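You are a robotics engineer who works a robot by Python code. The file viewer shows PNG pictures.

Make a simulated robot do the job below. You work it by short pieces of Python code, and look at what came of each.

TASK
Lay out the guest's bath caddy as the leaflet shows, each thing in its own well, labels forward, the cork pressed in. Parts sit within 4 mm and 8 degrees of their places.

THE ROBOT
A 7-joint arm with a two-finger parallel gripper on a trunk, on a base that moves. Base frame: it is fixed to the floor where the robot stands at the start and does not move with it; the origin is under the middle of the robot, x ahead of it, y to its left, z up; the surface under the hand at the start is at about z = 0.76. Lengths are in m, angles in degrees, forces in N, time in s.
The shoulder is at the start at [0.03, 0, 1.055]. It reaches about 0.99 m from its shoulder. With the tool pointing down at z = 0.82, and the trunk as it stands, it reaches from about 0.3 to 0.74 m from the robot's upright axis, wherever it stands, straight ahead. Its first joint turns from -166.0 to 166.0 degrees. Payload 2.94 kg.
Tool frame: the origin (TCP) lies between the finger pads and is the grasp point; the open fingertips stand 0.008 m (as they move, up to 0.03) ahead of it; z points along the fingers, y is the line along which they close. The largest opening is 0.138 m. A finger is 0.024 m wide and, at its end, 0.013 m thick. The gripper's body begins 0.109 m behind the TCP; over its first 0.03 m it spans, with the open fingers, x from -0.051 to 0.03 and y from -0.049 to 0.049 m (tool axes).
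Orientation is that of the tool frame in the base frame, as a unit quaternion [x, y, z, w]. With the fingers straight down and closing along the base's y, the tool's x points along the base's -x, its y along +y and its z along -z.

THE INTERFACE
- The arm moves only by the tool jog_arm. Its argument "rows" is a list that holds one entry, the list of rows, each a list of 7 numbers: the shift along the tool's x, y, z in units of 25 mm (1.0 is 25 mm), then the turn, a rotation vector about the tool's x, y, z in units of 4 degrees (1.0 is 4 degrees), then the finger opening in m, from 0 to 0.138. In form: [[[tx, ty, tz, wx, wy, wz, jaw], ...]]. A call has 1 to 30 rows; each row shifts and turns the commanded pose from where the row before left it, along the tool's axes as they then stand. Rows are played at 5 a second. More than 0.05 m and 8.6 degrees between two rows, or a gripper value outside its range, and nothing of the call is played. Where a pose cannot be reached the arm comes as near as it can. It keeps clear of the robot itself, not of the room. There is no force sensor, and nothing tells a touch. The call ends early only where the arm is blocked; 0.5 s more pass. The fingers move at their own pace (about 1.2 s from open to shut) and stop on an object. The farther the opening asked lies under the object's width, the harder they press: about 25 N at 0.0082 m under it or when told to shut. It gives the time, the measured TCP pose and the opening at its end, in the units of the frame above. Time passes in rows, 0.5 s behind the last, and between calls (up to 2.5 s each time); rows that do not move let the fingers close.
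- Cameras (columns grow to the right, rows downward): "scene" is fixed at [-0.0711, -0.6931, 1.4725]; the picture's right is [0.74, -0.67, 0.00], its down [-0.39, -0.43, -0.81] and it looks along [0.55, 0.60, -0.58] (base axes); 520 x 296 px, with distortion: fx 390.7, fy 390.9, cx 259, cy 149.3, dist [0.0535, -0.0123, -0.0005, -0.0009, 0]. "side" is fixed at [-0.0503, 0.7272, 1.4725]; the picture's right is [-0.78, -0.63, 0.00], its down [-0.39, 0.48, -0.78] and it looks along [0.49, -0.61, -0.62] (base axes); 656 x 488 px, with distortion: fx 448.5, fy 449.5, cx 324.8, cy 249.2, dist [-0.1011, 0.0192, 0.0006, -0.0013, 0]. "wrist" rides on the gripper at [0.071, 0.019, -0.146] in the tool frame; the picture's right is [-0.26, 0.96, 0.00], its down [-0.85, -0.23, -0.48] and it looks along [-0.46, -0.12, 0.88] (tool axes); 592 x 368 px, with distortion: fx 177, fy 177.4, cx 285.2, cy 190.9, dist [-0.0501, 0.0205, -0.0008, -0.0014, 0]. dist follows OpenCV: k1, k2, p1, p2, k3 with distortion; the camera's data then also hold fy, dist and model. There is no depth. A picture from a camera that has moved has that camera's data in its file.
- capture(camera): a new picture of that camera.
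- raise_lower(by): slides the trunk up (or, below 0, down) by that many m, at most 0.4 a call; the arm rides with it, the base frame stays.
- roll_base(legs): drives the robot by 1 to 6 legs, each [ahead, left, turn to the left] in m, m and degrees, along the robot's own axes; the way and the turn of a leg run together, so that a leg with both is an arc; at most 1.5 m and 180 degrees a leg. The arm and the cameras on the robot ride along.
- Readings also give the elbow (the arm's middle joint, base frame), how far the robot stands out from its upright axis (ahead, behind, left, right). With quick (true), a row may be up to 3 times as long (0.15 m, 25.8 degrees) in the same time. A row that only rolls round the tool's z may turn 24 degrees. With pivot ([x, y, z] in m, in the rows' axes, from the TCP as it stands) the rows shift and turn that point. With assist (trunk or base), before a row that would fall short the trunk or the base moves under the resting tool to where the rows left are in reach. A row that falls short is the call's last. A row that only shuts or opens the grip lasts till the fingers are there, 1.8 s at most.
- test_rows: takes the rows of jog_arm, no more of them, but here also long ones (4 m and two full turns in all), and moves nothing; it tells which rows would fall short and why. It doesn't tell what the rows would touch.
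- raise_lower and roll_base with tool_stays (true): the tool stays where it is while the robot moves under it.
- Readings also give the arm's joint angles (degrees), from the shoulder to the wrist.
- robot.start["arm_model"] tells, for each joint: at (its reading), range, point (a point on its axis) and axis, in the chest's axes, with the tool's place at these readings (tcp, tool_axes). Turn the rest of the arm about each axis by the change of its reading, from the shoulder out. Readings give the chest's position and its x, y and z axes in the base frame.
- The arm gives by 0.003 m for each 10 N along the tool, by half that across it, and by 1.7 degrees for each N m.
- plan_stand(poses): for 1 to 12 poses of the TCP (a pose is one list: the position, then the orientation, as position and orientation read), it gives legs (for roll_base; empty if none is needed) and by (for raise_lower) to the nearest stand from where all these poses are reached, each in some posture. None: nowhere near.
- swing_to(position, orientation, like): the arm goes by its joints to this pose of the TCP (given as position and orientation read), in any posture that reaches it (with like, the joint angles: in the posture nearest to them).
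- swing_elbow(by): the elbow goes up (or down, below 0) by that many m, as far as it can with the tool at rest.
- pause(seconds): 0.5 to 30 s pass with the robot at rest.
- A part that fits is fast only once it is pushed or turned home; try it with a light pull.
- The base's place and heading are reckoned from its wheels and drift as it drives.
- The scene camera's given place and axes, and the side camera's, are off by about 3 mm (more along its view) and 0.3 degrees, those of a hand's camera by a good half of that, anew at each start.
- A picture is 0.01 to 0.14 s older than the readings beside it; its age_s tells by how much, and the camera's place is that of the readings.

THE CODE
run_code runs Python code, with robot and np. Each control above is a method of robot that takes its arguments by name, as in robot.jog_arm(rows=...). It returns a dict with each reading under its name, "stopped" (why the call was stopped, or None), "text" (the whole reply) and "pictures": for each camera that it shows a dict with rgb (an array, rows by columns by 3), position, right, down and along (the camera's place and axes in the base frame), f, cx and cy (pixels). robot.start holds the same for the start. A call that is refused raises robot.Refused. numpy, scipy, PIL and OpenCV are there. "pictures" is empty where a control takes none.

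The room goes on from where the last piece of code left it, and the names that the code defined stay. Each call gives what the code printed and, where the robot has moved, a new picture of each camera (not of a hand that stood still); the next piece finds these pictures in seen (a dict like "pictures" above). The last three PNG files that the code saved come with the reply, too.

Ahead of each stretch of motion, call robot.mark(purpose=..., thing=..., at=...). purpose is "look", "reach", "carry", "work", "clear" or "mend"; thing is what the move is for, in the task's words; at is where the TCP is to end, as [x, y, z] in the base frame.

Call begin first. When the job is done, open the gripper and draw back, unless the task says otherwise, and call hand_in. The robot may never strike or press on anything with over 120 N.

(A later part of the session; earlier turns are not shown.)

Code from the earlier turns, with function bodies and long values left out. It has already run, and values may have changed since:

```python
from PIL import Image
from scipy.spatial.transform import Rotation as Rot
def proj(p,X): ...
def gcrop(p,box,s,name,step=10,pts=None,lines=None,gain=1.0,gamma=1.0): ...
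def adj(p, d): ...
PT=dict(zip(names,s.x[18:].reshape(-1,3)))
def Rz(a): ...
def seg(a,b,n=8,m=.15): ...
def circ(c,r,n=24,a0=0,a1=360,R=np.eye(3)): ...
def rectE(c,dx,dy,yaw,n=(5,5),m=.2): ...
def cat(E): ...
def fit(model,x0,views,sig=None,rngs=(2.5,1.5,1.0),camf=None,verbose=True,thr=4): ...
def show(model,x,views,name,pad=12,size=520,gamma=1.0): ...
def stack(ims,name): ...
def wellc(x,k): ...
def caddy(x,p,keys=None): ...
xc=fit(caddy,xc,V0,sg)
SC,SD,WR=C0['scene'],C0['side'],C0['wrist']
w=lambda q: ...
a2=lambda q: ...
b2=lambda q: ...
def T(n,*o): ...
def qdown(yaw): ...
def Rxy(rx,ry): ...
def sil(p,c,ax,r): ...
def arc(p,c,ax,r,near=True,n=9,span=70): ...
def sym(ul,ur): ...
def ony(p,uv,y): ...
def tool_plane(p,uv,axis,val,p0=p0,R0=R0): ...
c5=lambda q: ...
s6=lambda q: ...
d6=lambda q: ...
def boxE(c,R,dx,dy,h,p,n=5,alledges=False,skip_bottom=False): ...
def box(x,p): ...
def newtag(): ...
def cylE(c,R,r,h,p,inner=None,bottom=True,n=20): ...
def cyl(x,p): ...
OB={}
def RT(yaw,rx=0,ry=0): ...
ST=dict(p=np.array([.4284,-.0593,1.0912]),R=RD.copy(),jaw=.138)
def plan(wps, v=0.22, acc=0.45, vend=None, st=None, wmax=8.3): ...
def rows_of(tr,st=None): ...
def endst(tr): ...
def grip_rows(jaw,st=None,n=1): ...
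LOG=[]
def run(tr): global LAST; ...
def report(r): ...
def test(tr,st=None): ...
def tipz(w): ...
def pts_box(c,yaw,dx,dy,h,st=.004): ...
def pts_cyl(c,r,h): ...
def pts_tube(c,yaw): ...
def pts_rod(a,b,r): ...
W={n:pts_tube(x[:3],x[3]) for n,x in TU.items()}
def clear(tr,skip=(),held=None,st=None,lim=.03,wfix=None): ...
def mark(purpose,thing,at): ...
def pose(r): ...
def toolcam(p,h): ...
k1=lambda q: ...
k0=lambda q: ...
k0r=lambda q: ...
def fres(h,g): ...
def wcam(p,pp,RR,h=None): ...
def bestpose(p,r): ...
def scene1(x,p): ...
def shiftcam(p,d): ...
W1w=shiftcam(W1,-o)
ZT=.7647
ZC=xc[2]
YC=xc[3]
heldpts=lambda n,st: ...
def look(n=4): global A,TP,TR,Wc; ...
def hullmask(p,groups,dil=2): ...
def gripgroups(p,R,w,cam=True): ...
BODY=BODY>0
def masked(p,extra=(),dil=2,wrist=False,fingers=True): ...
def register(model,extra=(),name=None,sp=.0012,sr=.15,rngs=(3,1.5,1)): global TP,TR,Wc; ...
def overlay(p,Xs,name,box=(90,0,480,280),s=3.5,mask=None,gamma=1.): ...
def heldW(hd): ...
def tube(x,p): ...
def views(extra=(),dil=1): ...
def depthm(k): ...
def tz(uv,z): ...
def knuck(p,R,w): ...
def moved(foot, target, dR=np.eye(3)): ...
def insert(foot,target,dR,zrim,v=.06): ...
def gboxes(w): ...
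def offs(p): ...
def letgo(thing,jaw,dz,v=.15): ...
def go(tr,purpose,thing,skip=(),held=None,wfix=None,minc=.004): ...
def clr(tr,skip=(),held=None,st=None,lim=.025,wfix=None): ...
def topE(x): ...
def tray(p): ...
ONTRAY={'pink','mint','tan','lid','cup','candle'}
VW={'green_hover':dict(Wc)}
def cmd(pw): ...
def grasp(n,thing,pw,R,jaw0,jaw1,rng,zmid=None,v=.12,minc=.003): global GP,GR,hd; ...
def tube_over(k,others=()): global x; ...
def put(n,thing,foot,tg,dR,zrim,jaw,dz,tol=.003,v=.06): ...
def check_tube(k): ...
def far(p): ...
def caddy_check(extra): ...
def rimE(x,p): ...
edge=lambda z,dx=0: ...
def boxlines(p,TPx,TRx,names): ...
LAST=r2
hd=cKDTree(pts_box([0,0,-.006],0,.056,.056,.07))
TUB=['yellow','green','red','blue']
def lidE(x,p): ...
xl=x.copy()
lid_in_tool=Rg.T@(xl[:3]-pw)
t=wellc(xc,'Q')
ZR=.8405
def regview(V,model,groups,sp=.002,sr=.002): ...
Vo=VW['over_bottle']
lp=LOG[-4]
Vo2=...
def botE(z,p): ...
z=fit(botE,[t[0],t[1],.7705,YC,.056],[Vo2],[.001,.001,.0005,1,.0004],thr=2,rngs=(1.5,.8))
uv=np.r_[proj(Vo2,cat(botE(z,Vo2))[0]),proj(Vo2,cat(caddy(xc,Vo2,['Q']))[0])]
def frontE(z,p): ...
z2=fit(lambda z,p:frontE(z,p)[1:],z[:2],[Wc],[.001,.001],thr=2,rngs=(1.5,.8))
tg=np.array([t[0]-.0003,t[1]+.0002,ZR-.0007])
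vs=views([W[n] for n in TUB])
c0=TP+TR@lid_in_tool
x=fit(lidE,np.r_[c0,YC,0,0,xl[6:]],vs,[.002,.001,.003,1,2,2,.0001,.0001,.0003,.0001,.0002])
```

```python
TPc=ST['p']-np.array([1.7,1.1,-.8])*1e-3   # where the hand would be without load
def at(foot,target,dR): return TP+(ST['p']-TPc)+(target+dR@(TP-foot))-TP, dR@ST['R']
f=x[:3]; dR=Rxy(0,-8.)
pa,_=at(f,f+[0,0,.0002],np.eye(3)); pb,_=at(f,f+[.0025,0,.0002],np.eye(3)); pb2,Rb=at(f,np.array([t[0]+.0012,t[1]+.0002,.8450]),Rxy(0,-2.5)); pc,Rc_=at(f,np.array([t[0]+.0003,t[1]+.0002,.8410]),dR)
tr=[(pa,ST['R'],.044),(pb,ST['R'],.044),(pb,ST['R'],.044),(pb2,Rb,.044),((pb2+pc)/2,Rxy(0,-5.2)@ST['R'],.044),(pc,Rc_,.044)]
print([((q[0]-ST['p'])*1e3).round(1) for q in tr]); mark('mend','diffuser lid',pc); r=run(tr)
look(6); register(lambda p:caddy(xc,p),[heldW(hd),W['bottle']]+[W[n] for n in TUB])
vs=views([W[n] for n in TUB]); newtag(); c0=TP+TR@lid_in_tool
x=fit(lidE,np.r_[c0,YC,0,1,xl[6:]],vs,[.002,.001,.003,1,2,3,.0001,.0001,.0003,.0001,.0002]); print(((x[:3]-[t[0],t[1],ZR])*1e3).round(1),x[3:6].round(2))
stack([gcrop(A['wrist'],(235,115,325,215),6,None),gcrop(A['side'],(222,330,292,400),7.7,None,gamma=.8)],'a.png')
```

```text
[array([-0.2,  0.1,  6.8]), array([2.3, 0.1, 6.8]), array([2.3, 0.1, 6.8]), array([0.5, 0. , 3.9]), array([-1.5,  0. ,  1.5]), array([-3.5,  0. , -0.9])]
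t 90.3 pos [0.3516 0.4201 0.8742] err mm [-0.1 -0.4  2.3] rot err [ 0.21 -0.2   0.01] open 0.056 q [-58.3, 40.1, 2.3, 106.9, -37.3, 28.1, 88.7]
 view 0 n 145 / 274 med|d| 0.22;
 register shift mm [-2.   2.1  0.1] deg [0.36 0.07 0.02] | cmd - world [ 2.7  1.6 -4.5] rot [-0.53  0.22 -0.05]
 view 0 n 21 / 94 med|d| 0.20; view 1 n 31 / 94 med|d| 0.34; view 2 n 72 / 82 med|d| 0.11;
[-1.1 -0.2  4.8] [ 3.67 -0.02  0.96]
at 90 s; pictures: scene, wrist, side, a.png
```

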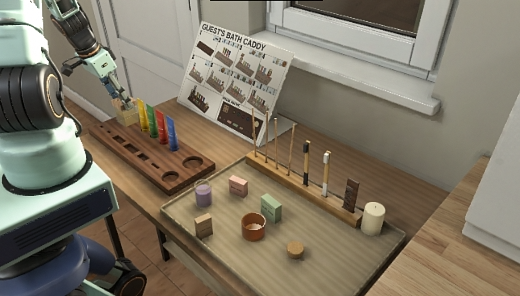

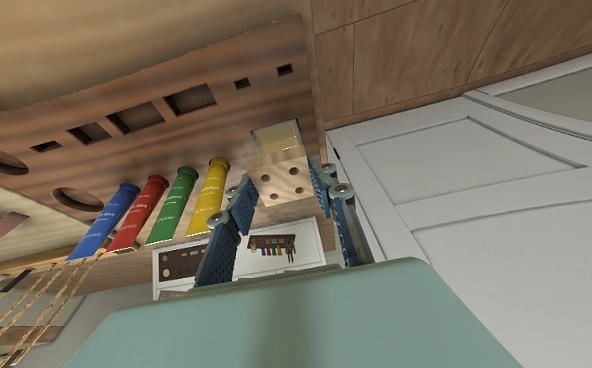

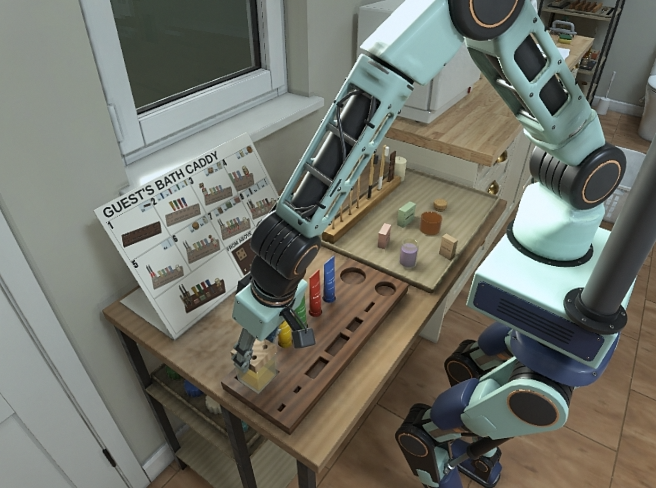

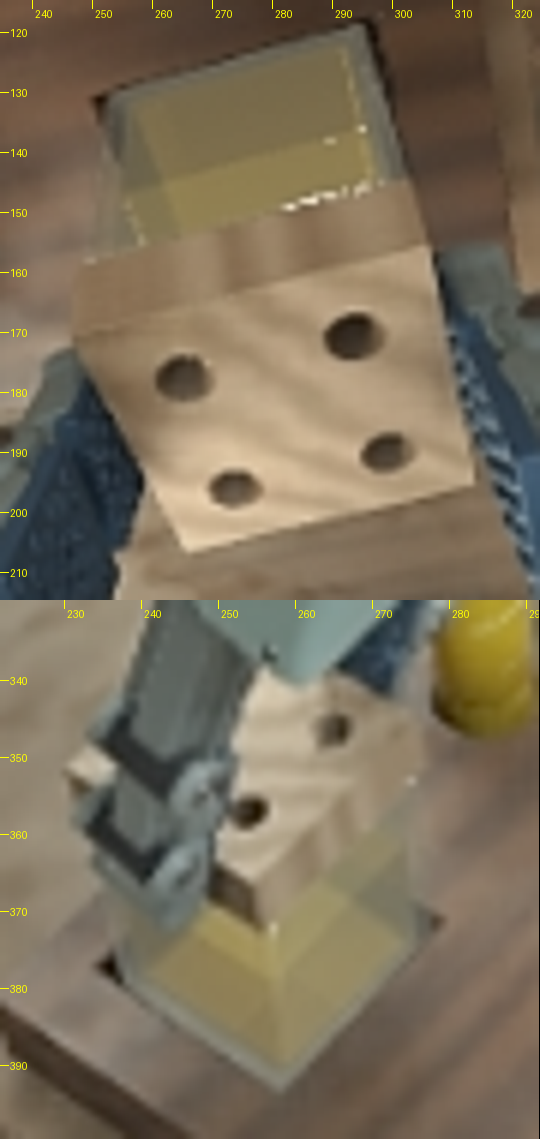

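```python
p=ST['p']+[-.0008,0,.003]; t0=[(p,ST['R'],.044),(p,ST['R'],.068)]
up=plan([dict(p=p+[-.003,0,.045])],st=endst(t0),v=.15); mark('clear','diffuser lid',up[-1][0]); run(t0+up)
look(6); W['lid']=pts_box([t[0],t[1],.842],YC,.056,.056,.0175)
register(lambda p:caddy(xc,p),[W['lid'],W['bottle']]+[W[n] for n in TUB])
vs=views([W[n] for n in TUB]); newtag()
x=fit(lidE,np.r_[t[0],t[1],.843,YC,0,0,xl[6:]],vs,[.002,.002,.003,1,2,2,.0001,.0001,.0003,.0001,.0002]); print(((x[:3]-[t[0],t[1],ZR])*1e3).round(1),x[3:6].round(2))
stack([gcrop(A['wrist'],(235,110,325,205),6,None),gcrop(A['side'],(222,330,292,400),7.7,None,gamma=.8),gcrop(A['scene'],(103,88,148,130),12,None,gamma=.8)],'a.png')
```

```text
t 91.9 pos [0.348  0.4199 0.9195] err mm [ 0.1 -0.6 -0.4] rot err [ 0.09  0.03 -0.  ] open 0.0677 q [-56.6, 34.3, 5.2, 107.3, -34.1, 33.5, 84.8]
 view 0 n 160 / 274 med|d| 0.17;
 register shift mm [-2.6  2.6  0.7] deg [0.18 0.1  0.02] | cmd - world [ 3.5  1.2 -2.3] rot [-0.31 -0.08 -0.06]
 view 0 n 71 / 94 med|d| 0.13; view 1 n 66 / 94 med|d| 0.21; view 2 n 77 / 82 med|d| 0.18;
[-0.1 -0.6  1.8] [ 3.85 -0.09 -0.05]
at 92 s; pictures: scene, wrist, side, a.png
```

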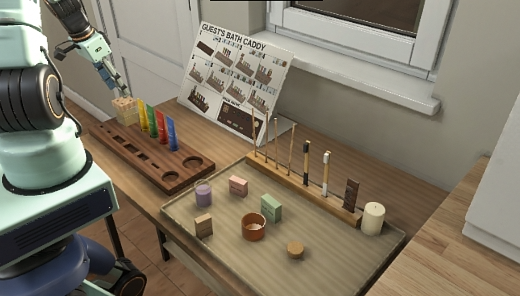

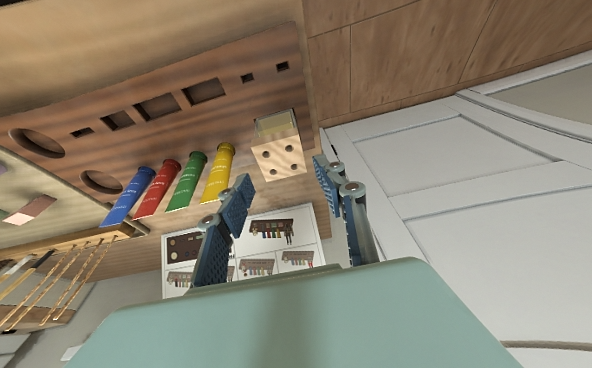

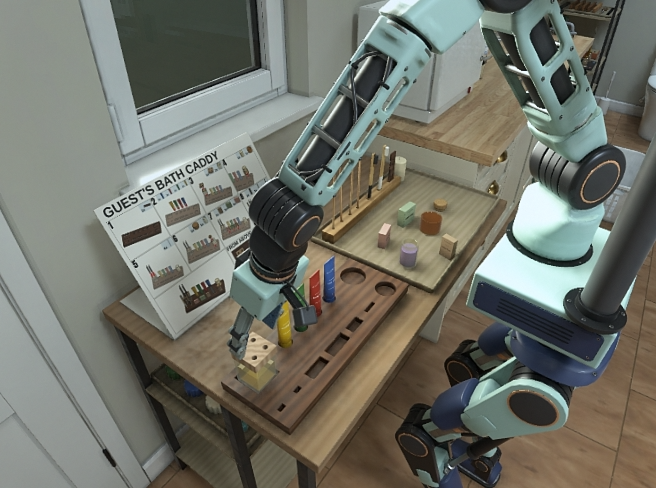

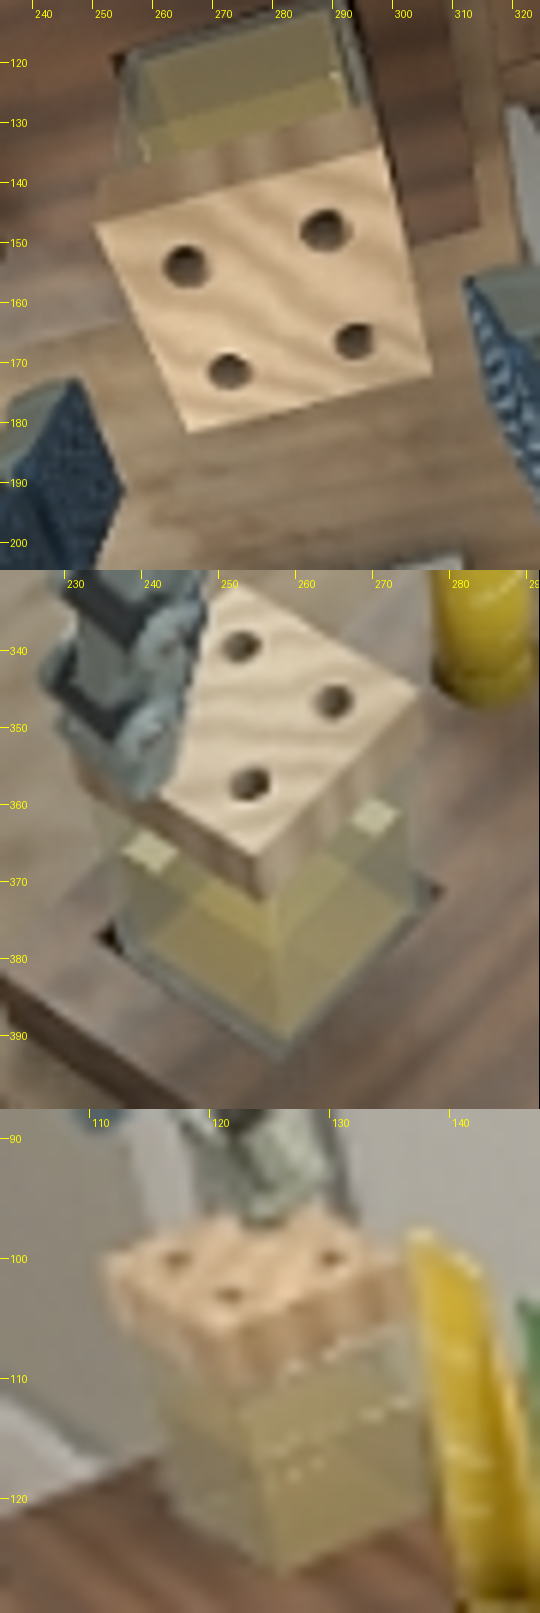

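```python
XLID=x.copy(); VW['lid_done']=dict(Wc); W['lid']=pts_box(XLID[:3],YC,.056,.056,.0175)
OFF=np.array([.0012,.0035,-.0022])
o=OB['cup']; h=np.array([o[0],o[1],.85]); h=h+offs(h)
go(plan([dict(p=[.335,.39,.965],r=.04),dict(p=[.335,.12,.97],r=.12),dict(p=[h[0],h[1]+.015,.93],R=RT(0),jaw=.072,r=.06),dict(p=h)],v=.24),'reach','candle cup')
look(); register(lambda p:tray(p),[],None,sp=.0015,sr=.15)
vs=views(); x=fit(cyl,o,[SC,SD,vs[2]],[.002,.002,.001,.01,.01,.001,.001]); print(x.round(4),'TP',TP.round(4))
VW['cup_hover']=dict(Wc)
def corkE(z,p):
    c=np.array([z[0],z[1],ZT]); I=np.eye(3); return cylE(c+[0,0,z[4]],I,z[2],z[5],p)+[arc(p,c,I[2],z[3],span=45)]
zk=fit(corkE,[*OB['cork'][:2],.019,.017,.010,.012],[SC,SD,vs[2],VW['lid_hover'],VW['red_hover']],[.001,.001,.001,.002,.003,.003],thr=2,rngs=(2,1.2)); print('cork',zk.round(4))
stack([show(cyl,x,[vs[2]],None,size=400,pad=8),show(corkE,zk,[vs[2],VW['lid_hover'],VW['red_hover']],None,size=400,pad=5,gamma=.7)],'a.png')
```

```text
clear: cup 20 tip@17 | rows 18
t 95.9 pos [ 0.3496 -0.2128  0.8483] err mm [ 1.2 -2.6  0.3] rot err [0.11 0.   0.11] open 0.0721 q [29.3, 33.6, -5.6, 125.8, 9.0, 21.0, -42.3]
 view 0 n 72 / 100 med|d| 0.18;
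 register shift mm [-0.4  1.2 -0.7] deg [ 0.1  -0.15  0.06] | cmd - world [ 0.7  5.5 -0.9] rot [-0.17  0.17 -0.18]
 view 0 n 39 / 39 med|d| 0.25; view 1 n 38 / 39 med|d| 0.19; view 2 n 39 / 39 med|d| 0.14;
[ 0.3472 -0.2131  0.7658 -0.      0.0001  0.028   0.0385] TP [ 0.3477 -0.2156  0.849 ]
 view 0 n 48 / 48 med|d| 0.51; view 1 n 48 / 48 med|d| 0.34; view 2 n 21 / 48 med|d| 0.36; view 3 n 48 / 48 med|d| 0.19; view 4 n 47 / 48 med|d| 0.22;
cork [ 0.3737 -0.3217  0.0185  0.0155  0.0096  0.0123]
at 96 s; pictures: scene, wrist, side, a.png
```

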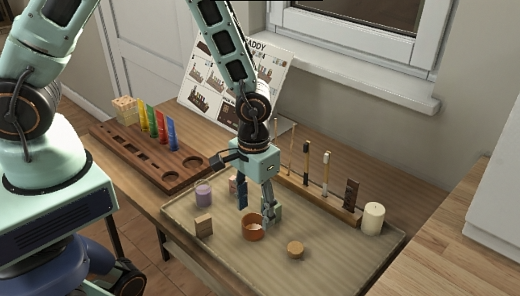

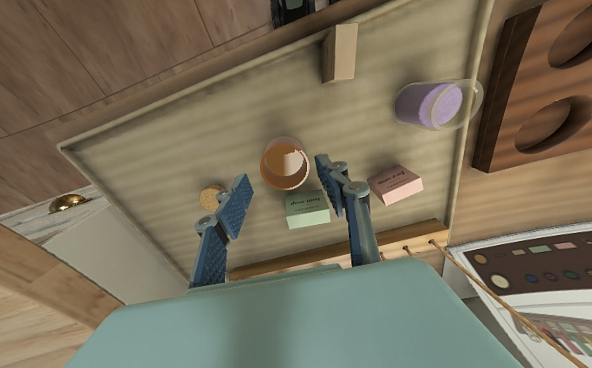

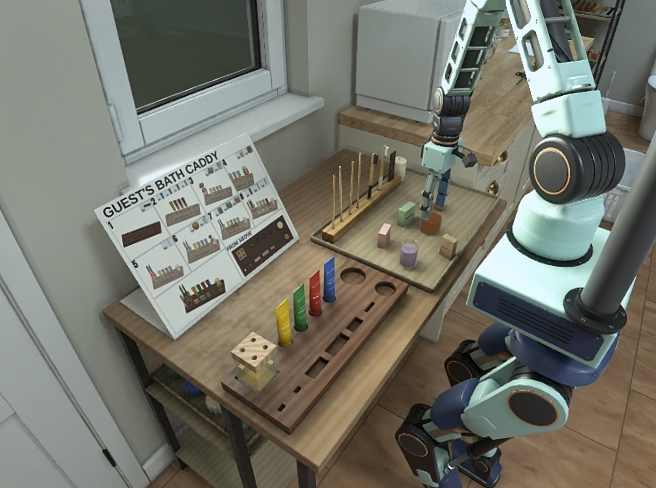

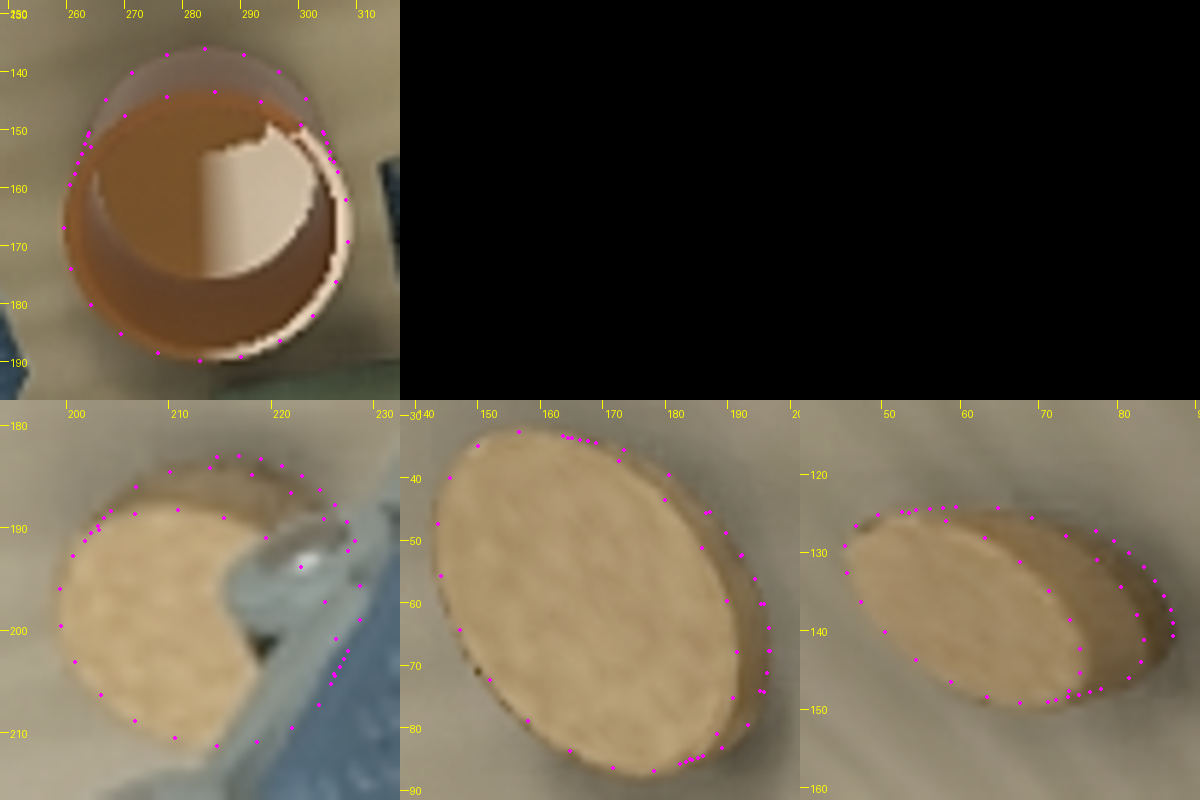

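```python
OB['cup']=x.copy(); W['cup']=pts_cyl([x[0],x[1],ZT],.028,.0397)
grasp('cup','candle cup',[x[0],x[1],.8145],RT(0),.068,.046,(.053,.058),zmid=.838)
ONTRAY.discard('cup'); zc=.8145-ZT
t=wellc(xc,'CW'); hov=t+offs(t)+[0,0,.010+zc]; p=ST['p']
go(plan([dict(p=p+[0,0,.10],r=.06),dict(p=[hov[0],hov[1]-.004,.915],R=RT(YC),r=.06),dict(p=hov)],v=.22),'carry','candle cup',skip=['cup'],held=hd,wfix=.056)
def cyl_over(k,r_,h_,zc,extra=TUB,model=cyl,size=420):
    global x,vs
    look(); register(lambda p:caddy(xc,p),[heldW(hd)]+[W[n] for n in extra])
    vs=views([]); c0=TP+TR@[0,0,zc]
    x=fit(model,np.r_[c0,0,0,r_,h_],vs,[.002,.001,.0015,1,1,.0002,.0005],thr=3); tt=wellc(xc,k); print('foot - well',((x[:3]-tt)*1e3).round(1),x[3:].round(4),'expected',((c0-tt)*1e3).round(1))
    show(model,x,vs,'a.png',size=size,pad=10)
cyl_over('CW',.028,.039,zc,TUB+['bottle','lid'])
```

```text
clear:  | rows 3
t 97.6 pos [ 0.3488 -0.209   0.8128] err mm [ 0.9 -1.4 -0.8] rot err [0.   0.   0.11] open 0.0555 q [30.1, 38.8, -4.1, 125.6, 9.7, 15.9, -42.5]
clear: blue 22 mid@11, caddy/held 10 @11 | rows 12
t 100.4 pos [0.3864 0.0907 0.8426] err mm [ 0.6 -0.1 -0.4] rot err [-0.23 -0.01  0.03] open 0.0555 q [-16.4, 32.9, -2.5, 129.0, 3.6, 18.2, 7.0]
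 view 0 n 102 / 274 med|d| 0.29;
 register shift mm [-0.1  0.9 -0.2] deg [ 0.1  -0.01 -0.1 ] | cmd - world [ 0.9  2.4 -1.1] rot [ 0.14 -0.01  0.03]
 view 0 n 15 / 39 med|d| 0.22; view 1 n 14 / 39 med|d| 0.14; view 2 n 28 / 39 med|d| 0.06;
foot - well [ 0.7 -0.5 10.4] [-0.0835 -0.0526  0.028   0.0391] expected [ 0.3 -0.4  9.4]
at 100 s; pictures: scene, wrist, side, a.png
```

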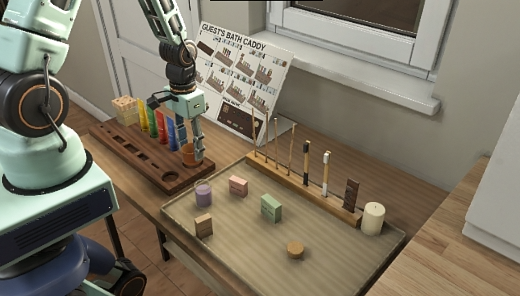

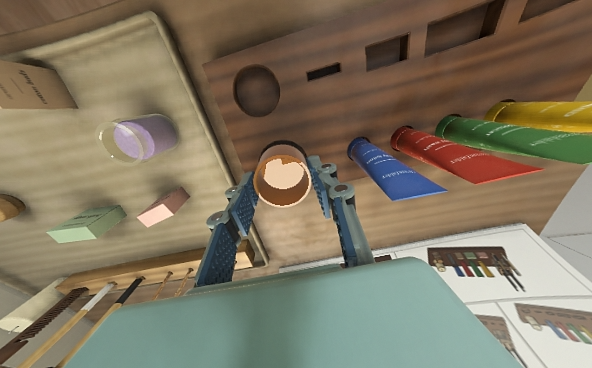

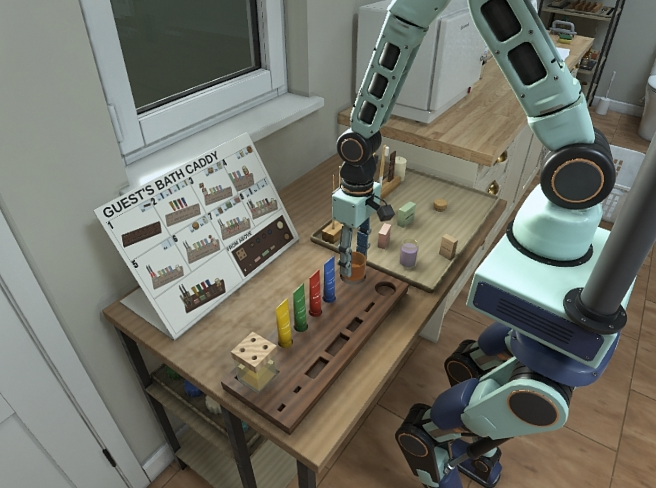

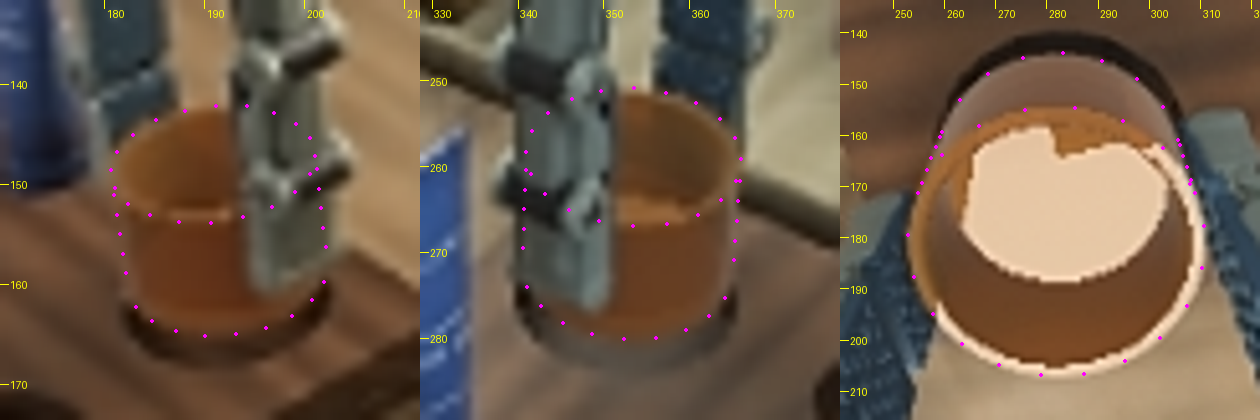

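```python
VW['cup_over']=dict(Wc); tg=t-[0,0,.0135]
put('cup','candle cup',x[:3],tg,np.eye(3),ZC,.068,.045)
W['cup']=pts_cyl(t-[0,0,.0145],.028,.0397)
look(); register(lambda p:caddy(xc,p),[W[n] for n in TUB+['cup']])
def cupE(z,p): c=np.array([z[0],z[1],z[2]]); return [circ(c,z[3],24),circ(c,z[4],24),arc(p,c-[0,0,z[5]],np.array([0,0,1.]),z[4],near=False,span=50)]
vs=views(); zc_=fit(cupE,[t[0],t[1],.810,.028,.025,.035],vs,[.001,.001,.001,.0003,.001,.002],thr=3); print('cup',((zc_[:2]-t[:2])*1e3).round(1),zc_[2:].round(4)); im1=show(cupE,zc_,vs,None,size=380,pad=8)
o=OB['candle']; h=np.array([o[0],o[1],.88]); h=h+offs(h)
go(plan([dict(p=[.39,.05,.93],r=.05),dict(p=[.44,-.27,.985],r=.12),dict(p=[h[0]-.012,h[1]-.003,.97],R=RT(-86),jaw=.062,r=.06),dict(p=h)],v=.24),'reach','candle')
look(); register(lambda p:tray(p)+corkE(zk,p)[:1],[],None,sp=.0015,sr=.15)
vs=views(); x=fit(cyl,o,[vs[2],W1w,VW['red_hover'],VW['lid_hover']],[.002,.002,.001,.01,.01,.001,.001]); print(x.round(4),'TP',TP.round(4))
stack([im1,show(cyl,x,[vs[2]],None,size=380,pad=8)],'a.png')
```

```text
t 101.6 pos [0.3849 0.0895 0.8191] err mm [-0.2 -1.8  0. ] rot err [-0.23 -0.01  0.03] open 0.0555 q [-15.9, 36.6, -2.0, 128.6, 3.9, 14.9, 6.7]
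t 103.1 pos [0.3857 0.0896 0.8651] err mm [ 0.6 -1.7  1. ] rot err [-0.23 -0.01  0.03] open 0.0679 q [-16.5, 29.4, -2.8, 129.5, 3.4, 21.1, 7.1]
 view 0 n 115 / 274 med|d| 0.29;
 register shift mm [-0.1  2.7 -1.9] deg [-0.03  0.05 -0.09] | cmd - world [ 0.8  2.9 -1. ] rot [ 0.28 -0.01 -0.02]
 view 0 n 38 / 57 med|d| 0.42; view 1 n 36 / 57 med|d| 0.37; view 2 n 56 / 57 med|d| 0.18;
cup [-0.4 -0.5] [0.811  0.0282 0.0253 0.0359]
clear: blue 17 mid@0, candle 22 tip@15 | rows 16
t 106.8 pos [ 0.5663 -0.3889  0.879 ] err mm [ 3.2 -0.5  1.2] rot err [0.08 0.08 0.3 ] open 0.0618 q [25.6, 65.6, -24.5, 54.3, 24.7, 64.6, 38.6]
 view 0 n 43 / 100 med|d| 0.18;
 register shift mm [1.4 0.3 0. ] deg [ 0.   -0.03  0.01] | cmd - world [-4.1  4.  -2.9] rot [-0.07 -0.1  -0.27]
 view 0 n 39 / 39 med|d| 0.19; view 1 n 39 / 39 med|d| 0.11; view 2 n 38 / 39 med|d| 0.16; view 3 n 35 / 39 med|d| 0.22;
[ 0.5619 -0.3918  0.7654 -0.0004 -0.0013  0.0229  0.0658] TP [ 0.5672 -0.3924  0.8808]
at 107 s; pictures: scene, wrist, side, a.png
```

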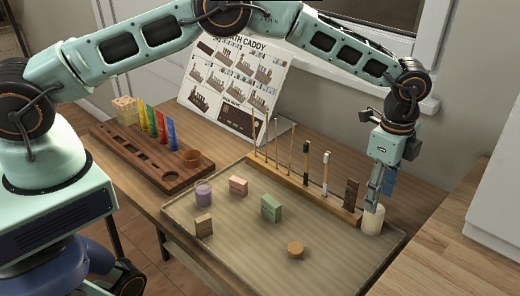

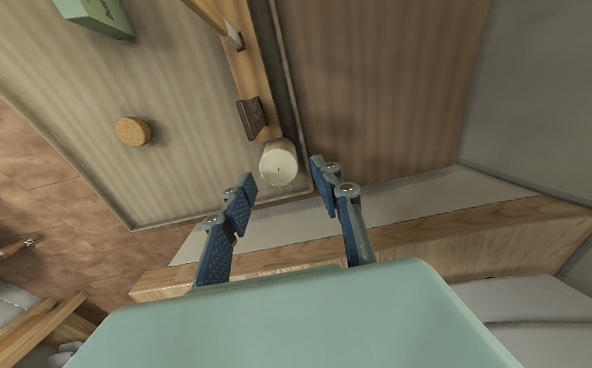

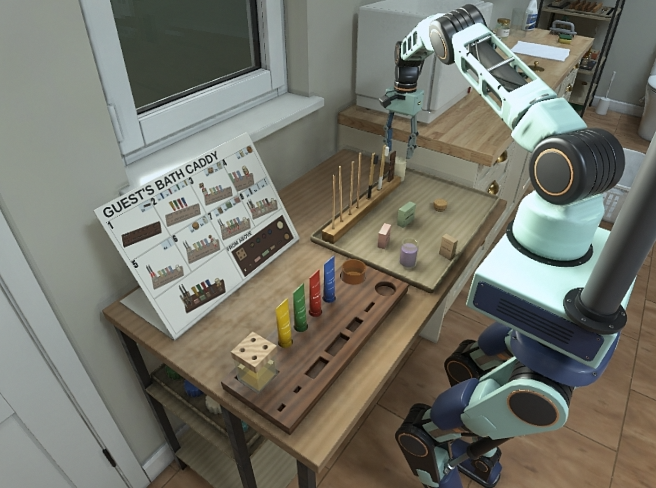

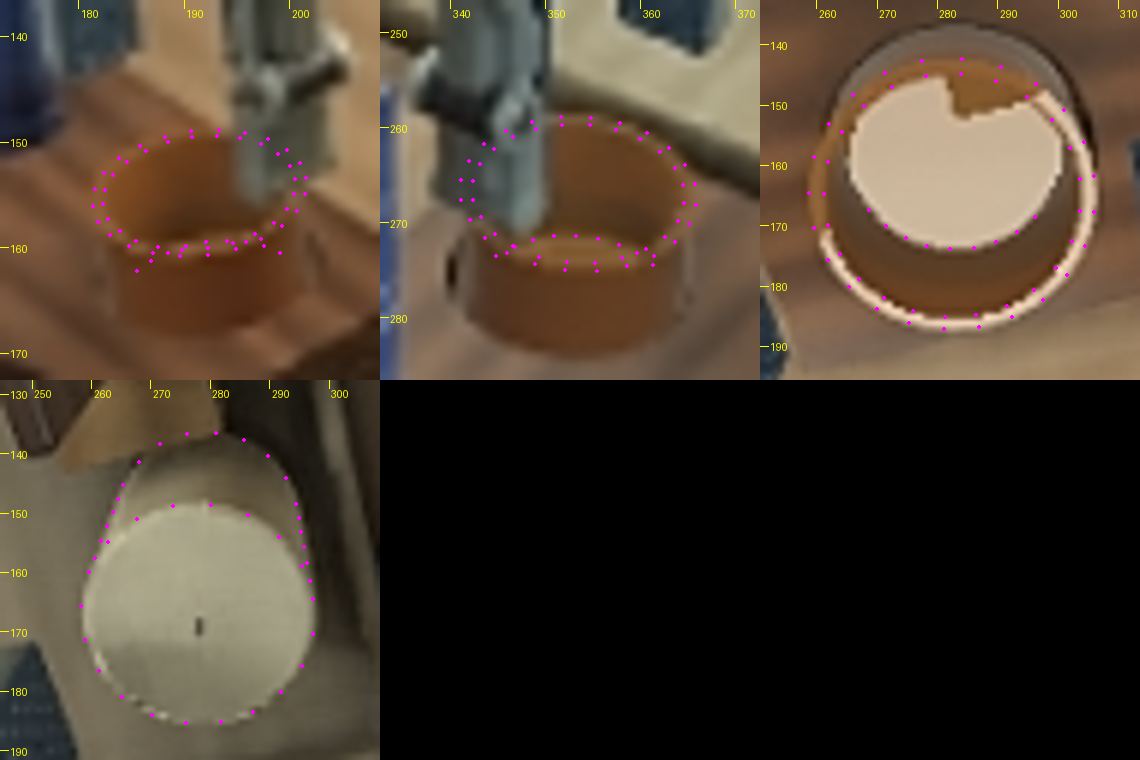

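```python
def settle(s=.7):
    global LAST
    LAST=robot.pause(seconds=s); report(LAST)
OB['candle']=x.copy(); settle(1.0)
look(3); register(lambda p:tray(p)+corkE(zk,p)[:1],[],None,sp=.0015,sr=.15); print(TP.round(4))
```

```text
t 107.8 pos [ 0.5663 -0.3886  0.8791] err mm [ 3.2 -0.2  1.3] rot err [0.08 0.08 0.3 ] open 0.0618 q [25.5, 65.5, -24.5, 54.4, 24.7, 64.5, 38.5]
 view 0 n 44 / 100 med|d| 0.17;
 register shift mm [1.4 0.2 0.3] deg [-0.   -0.06  0.01] | cmd - world [-4.1  3.8 -3.3] rot [-0.07 -0.06 -0.3 ]
[ 0.5672 -0.3921  0.8811]
at 108 s; pictures: scene, wrist, side
```

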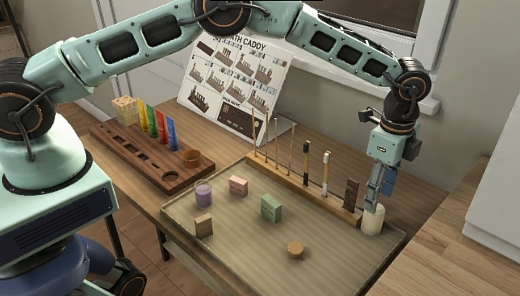

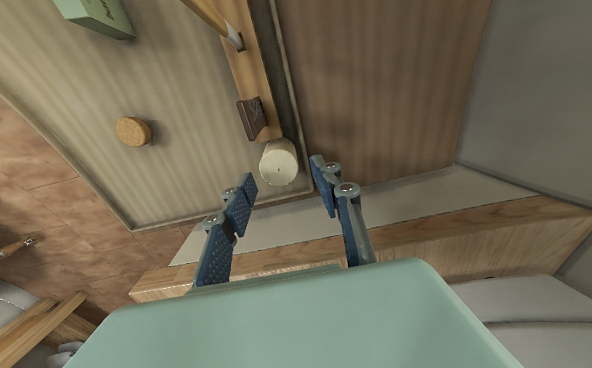

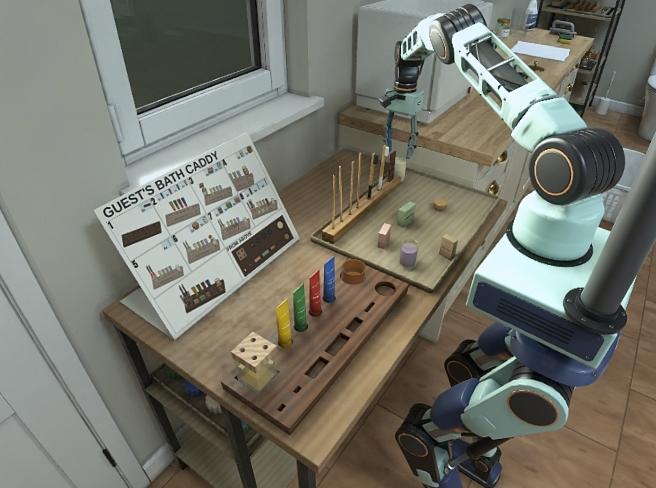

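```python
x=OB['candle']; W['candle']=pts_cyl([x[0],x[1],ZT],.023,.0665)
grasp('candle','candle',[x[0]+.0008,x[1],.8375],RT(-86),.058,.036,(.043,.048),zmid=.866)
ONTRAY.discard('candle'); zc=.8375-ZT
cupc=np.array([zc_[0],zc_[1],.811]); hov=cupc+offs(cupc)+[0,0,.010+zc]; p=ST['p']
go(plan([dict(p=p+[-.002,-.003,.085],r=.05),dict(p=[.445,-.33,.955],r=.07),dict(p=[hov[0]+.004,hov[1]-.02,.955],R=RT(YC-90),r=.06),dict(p=hov)],v=.24),'carry','candle',skip=['candle'],held=hd,wfix=.046)
cyl_over('CW',.023,.0662,zc,TUB+['bottle','lid','cup']); print('foot - cup',((x[:3]-cupc)*1e3).round(1))
```

```text
clear: rack 24 tip@2 | rows 3
t 109.4 pos [ 0.56   -0.3884  0.8355] err mm [ 1.4 -0.4  1.3] rot err [0.07 0.25 0.3 ] open 0.0455 q [25.9, 68.5, -23.4, 56.1, 25.3, 60.0, 37.6]
clear: comb/held 15 @3, rack 24 tip@0, rack/held 5 @0, comb 20 tip@3, cup/held 11 @15 | rows 16
t 113.0 pos [0.3838 0.0901 0.8919] err mm [-1.6 -0.2 -0.2] rot err [0.08 0.08 0.31] open 0.0455 q [-32.5, 26.6, -20.9, 129.5, 20.8, 27.1, 81.0]
 view 0 n 70 / 274 med|d| 0.13;
 register shift mm [1.2 1.6 0.3] deg [ 0.11 -0.06  0.08] | cmd - world [ 0.7  1.3 -1.8] rot [-0.25 -0.15 -0.37]
 view 0 n 17 / 39 med|d| 0.11; view 1 n 20 / 39 med|d| 0.13; view 2 n 27 / 39 med|d| 0.11;
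foot - well [-0.1 -0.3 37.7] [0.4058 0.0823 0.023  0.0661] expected [-0.   0.6 36.3]
foot - cup [ 0.3  0.2 11.6]
at 113 s; pictures: scene, wrist, side, a.png
```

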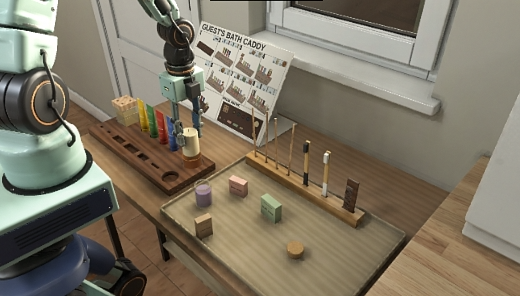

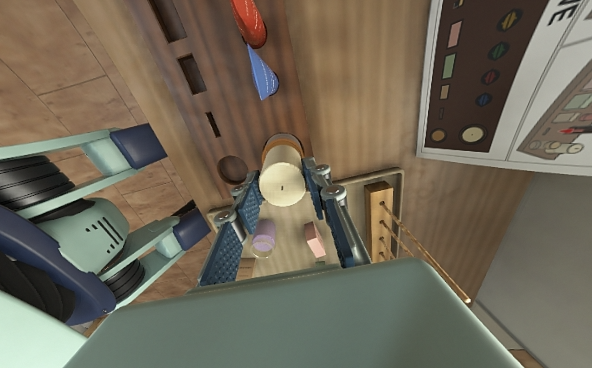

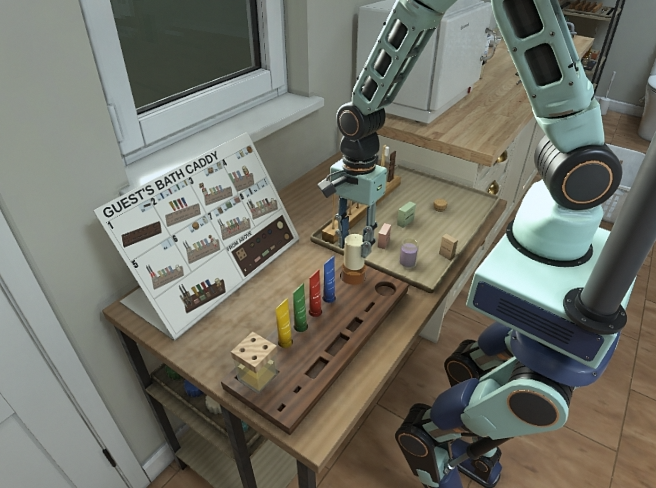

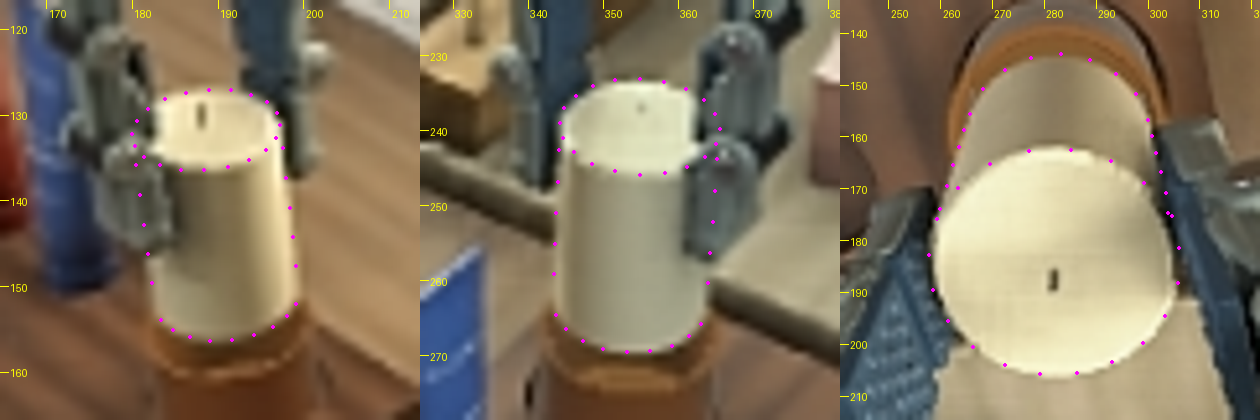

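```python
tg=np.array([cupc[0],cupc[1],.7757])
put('candle','candle',x[:3],tg,np.eye(3),.811,.060,.045)
W['candle']=pts_cyl(tg,.023,.0665)
look(4)
def rodE(a,b,r,p,n=12,m=.06,top=True):
    a=np.asarray(a,float); b=np.asarray(b,float); ax=(b-a)/np.linalg.norm(b-a); E=[]
    a1,a2,_,_=sil(p,a,ax,r); b1,b2_,_,_=sil(p,b,ax,r)
    E=[seg(a1,b1,n,m),seg(a2,b2_,n,m)]
    if top: E.append(arc(p,b,ax,r,near=False,n=5,span=60))
    return E
def reed(z,p): return rodE([z[0],z[1],.7927],z[2:5],z[5],p)
RE={}; ims=[]
for i in '1234':
    vv=[VW['green_hover'],VW['lid_hover'],WR,A['scene'],A['side']]
    z=fit(reed,[*PT['H'+i][:2],*PT['R'+i],.0022],vv,[.001,.001,.0015,.0015,.002,.0004],rngs=(2,1.2,.8),verbose=False); RE[i]=z
    d=z[2:5]-[z[0],z[1],.7927]; print(i,z.round(4),'lean deg x,y',np.degrees(d[:2]/d[2]).round(2))
overlay(VW['green_hover'],[cat(reed(RE[i],VW['green_hover']))[0] for i in '1234'],'a.png',box=(190,80,410,170),s=6)
```

```text
t 114.6 pos [0.3841 0.0893 0.8467] err mm [-1.1 -0.8  1.5] rot err [0.08 0.08 0.31] open 0.0455 q [-27.7, 33.1, -15.6, 129.4, 25.3, 20.5, 76.5]
t 116.0 pos [0.3848 0.0877 0.8908] err mm [-0.4 -2.4  0.6] rot err [ 0.01 -0.16  0.23] open 0.0596 q [-32.4, 26.6, -21.1, 129.8, 21.1, 26.5, 80.3]
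1 [ 0.5295 -0.0192  0.5248 -0.0148  0.955   0.0017] lean deg x,y [-1.66  1.56]
2 [ 0.5326 -0.0597  0.5376 -0.0552  0.9547  0.0023] lean deg x,y [1.77 1.58]
3 [ 0.5346 -0.0999  0.5293 -0.0967  0.9543  0.0021] lean deg x,y [-1.89  1.14]
4 [ 0.5376 -0.141   0.5433 -0.1466  0.955   0.0023] lean deg x,y [ 2.   -1.98]
at 116 s; pictures: scene, wrist, side, a.png
```

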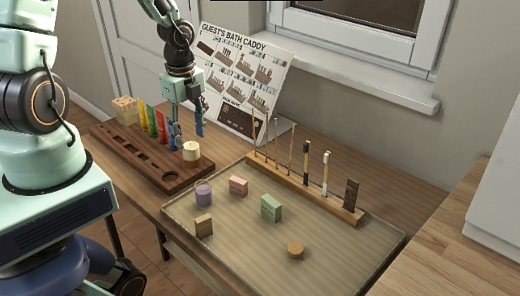

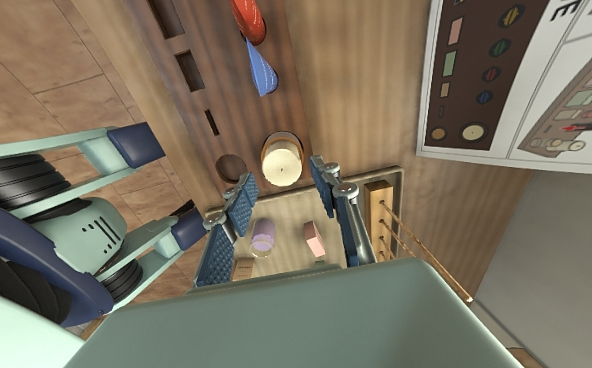

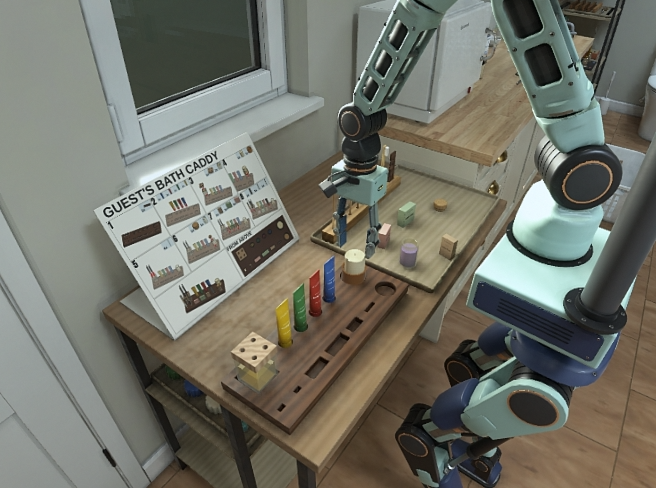

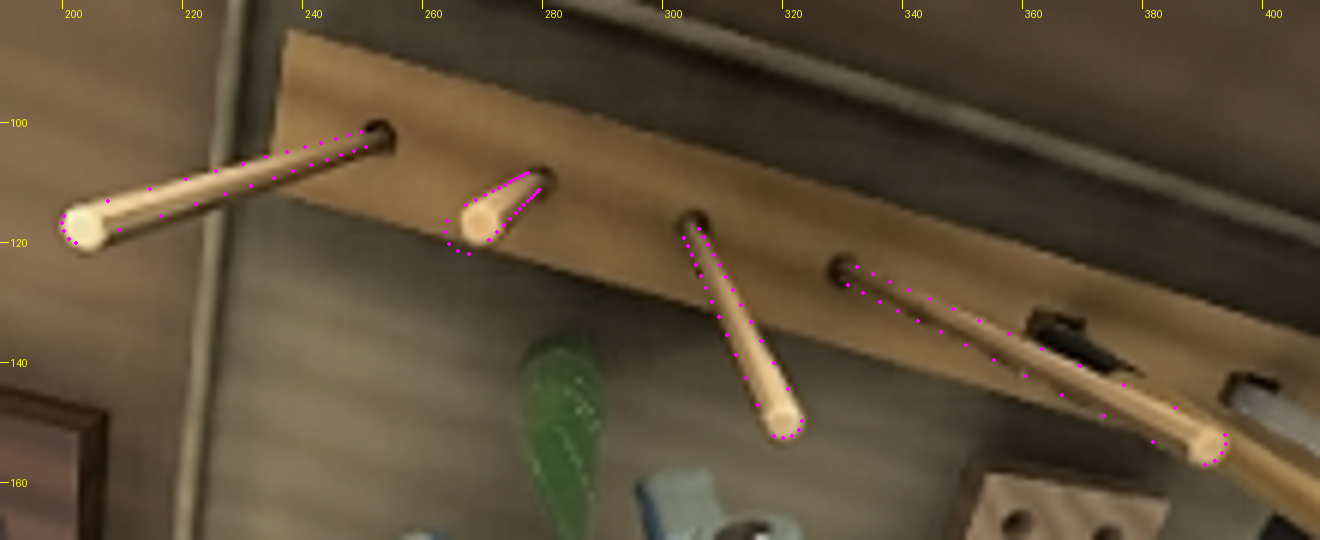

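```python
for i in '1234': W['reed'+i]=pts_rod([*RE[i][:2],.7927],RE[i][2:5],.0022)
def alignR(ax,yaw):
    v=np.cross([0,0,1.],ax); return Rot.from_rotvec(v/np.linalg.norm(v)*np.arcsin(np.linalg.norm(v))).as_matrix()@RT(yaw)
def reed_axis(z): d=z[2:5]-[z[0],z[1],.7927]; return d/np.linalg.norm(d)
def rack_holes(p): return [circ([*RH[k],.7927],.0033,8) for k in RH]
def reed_reach(i,via,yaw=-86):
    z=RE[i]; ax=reed_axis(z); h=z[2:5]+ax*.040; h=h+offs(h)
    go(plan(via+[dict(p=h+[-.004,.006,.035],R=alignR(ax,yaw),jaw=.022,r=.03),dict(p=h)],v=.24),'reach','reed '+i)
    reed_see(i)
def reed_see(i):
    global vs
    look(); register(lambda p:tray(p)+caddy(xc,p,['CS','TW','SW','GW']),[W[n] for n in TUB+['cup','candle']],None,sp=.0015,sr=.15)
    vs=views(); z=RE[i]
    gcrop(Wc,(235,115,335,215),6,'a.png',pts=proj(Wc,np.r_[circ(z[2:5],.002,10)[0],cat(reed(z,Wc))[0]]))
    print('top in tool',(TR.T@(z[2:5]-TP)).round(4))
reed_reach('1',[dict(p=[.39,.08,.97],r=.05)])
```

```text
clear: reed1 14 tip@7 | rows 8
t 118.5 pos [ 0.5258 -0.0107  0.994 ] err mm [0.9 0.6 0.8] rot err [-0.   -0.18  0.3 ] open 0.0222 q [-21.5, 29.3, -28.6, 102.5, 15.8, 50.3, 72.2]
 view 0 n 88 / 154 med|d| 0.14;
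 register shift mm [ 1.1  1.2 -0.6] deg [ 0.1  -0.03  0.01] | cmd - world [-0.6  2.2 -2.4] rot [-0.07  0.24 -0.25]
top in tool [-0.0001 -0.002   0.0406]
at 119 s; pictures: scene, wrist, side, a.png
```

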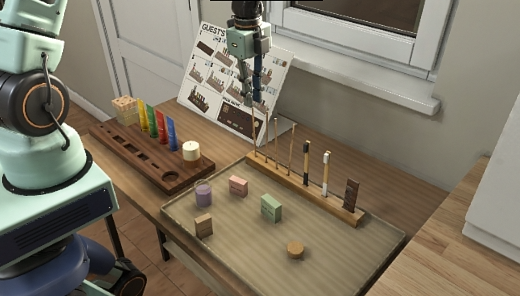

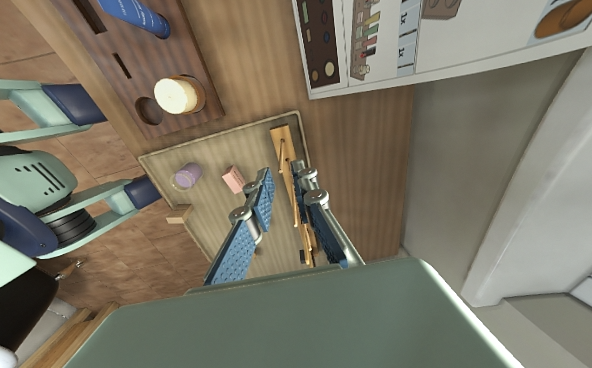

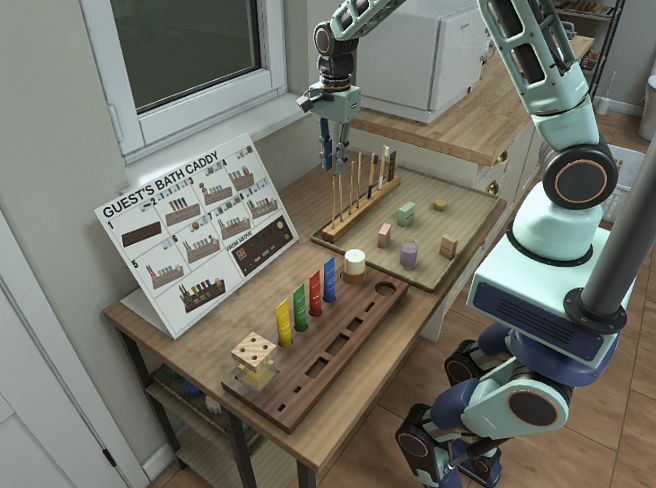

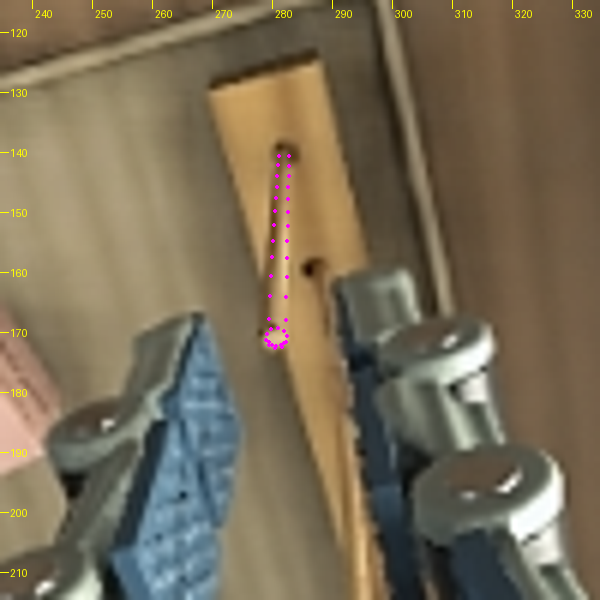

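```python
ZL=XLID[2]+XLID[8]; LR=.185
def hole(sx,sy): return XLID[:3]+Rz(XLID[3])@np.array([sx*.014,sy*.014,XLID[8]])
PLACED=[]
def reed_carry(i,sx,sy,hz=.012):
    global hd,HO
    z=RE[i]; ax=reed_axis(z); n='reed'+i; W[n]=pts_rod(z[2:5]-ax*LR,z[2:5],.002)
    grasp(n,'reed '+i,z[2:5]+ax*.010,alignR(ax,-86),.014,0.,(.0005,.006),zmid=ST['p'][2]-.010,v=.08)
    HO=hole(sx,sy); hov=HO+offs(HO)+[0,0,hz+.010+LR]; p=ST['p']
    go(plan([dict(p=p+ax*.06,R=ST['R'],r=.025,v=.12),dict(p=[.49,p[1]+.10,1.10],r=.07),dict(p=hov+[.008,-.014,.038],R=RT(YC-90),r=.035),dict(p=hov)],v=.24,acc=.4),'carry','reed '+i,skip=[n,'rack/held'],held=hd,wfix=.004)
    reed_over()
def lidtop(p): return lidE(XLID,p)[:4]+lidE(XLID,p)[-4:]
def reed_over(prior=None):
    global x,vs
    look(8); newtag()
    register(lambda p:caddy(xc,p,['B1','B2','PW','GW','TW','CS'])+lidtop(p),[heldW(hd)]+[W[n] for n in TUB+PLACED])
    vs=views([W[n] for n in PLACED],0); f0=TP+TR@[0,0,.010+LR]; t0=TP+TR@[0,0,.028]
    def m(z,p):
        E=rodE(z[3:6],z[:3],z[6],p,n=30,m=.015,top=False); ax=(z[3:6]-z[:3])/np.linalg.norm(z[3:6]-z[:3])
        return E+[arc(p,z[:3],ax,z[6],near=True,n=3,span=30)]
    x=fit(m,np.r_[f0 if prior is None else prior,t0,.002],vs,[.003,.003,.003,.001,.001,1e-5,.0002],rngs=(2.5,1.5,.9),thr=3)
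    d=x[3:6]-x[:3]; print('foot - hole',((x[:3]-HO)*1e3).round(1),'sd',(fit.sd[:3]*1e3).round(2),'lean',np.degrees(d[:2]/d[2]).round(2),'foot in tool',(TR.T@(x[:3]-TP)).round(4),'r',x[6].round(4))
    ims=[]
    for p in vs:
        c=proj(p,x[:3]); bx=(c[0]-16,c[1]-18,c[0]+16,c[1]+14); ims.append((gcrop(p,bx,12,None,step=0),gcrop(p,bx,12,None,step=0,pts=np.r_[proj(p,cat(m(x,p))[0]),proj(p,circ(HO,.0046,10)[0])])))
    im=Image.new('RGB',(384*3,768))
    for k,(a_,b_) in enumerate(ims): im.paste(a_,(384*k,0)); im.paste(b_,(384*k,384))
    im.save('a.png')
reed_carry('1',-1,1)
```

```text
clear:  | rows 3
t 120.2 pos [ 0.523  -0.0118  0.9633] err mm [-1.   0.5  0.7] rot err [ 0.08 -0.1   0.14] open 0.0049 q [-20.4, 31.9, -27.3, 104.2, 17.4, 46.2, 70.9]
clear: yellow/held 21 @12, lid/held 12 @15 | rows 16
t 123.9 pos [0.3435 0.4328 1.0678] err mm [-2.4 -0.1  2.3] rot err [-0.24 -0.09  0.07] open 0.0049 q [-66.1, 29.2, -17.1, 86.3, 8.9, 66.0, 133.5]
 view 0 n 69 / 174 med|d| 0.19;
 register shift mm [1.3 2.3 0.2] deg [0.09 0.01 0.  ] | cmd - world [ 1.8  1.7 -4.2] rot [ 0.14  0.   -0.09]
 view 0 n 52 / 63 med|d| 0.41; view 1 n 56 / 63 med|d| 0.19; view 2 n 51 / 63 med|d| 0.19;
foot - hole [ 0.  -0.5 10.3] sd [0.16 0.2  0.5 ] lean [0.01 0.75] foot in tool [0.0004 0.0007 0.1995] r 0.0016
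at 124 s; pictures: scene, wrist, side, a.png
```

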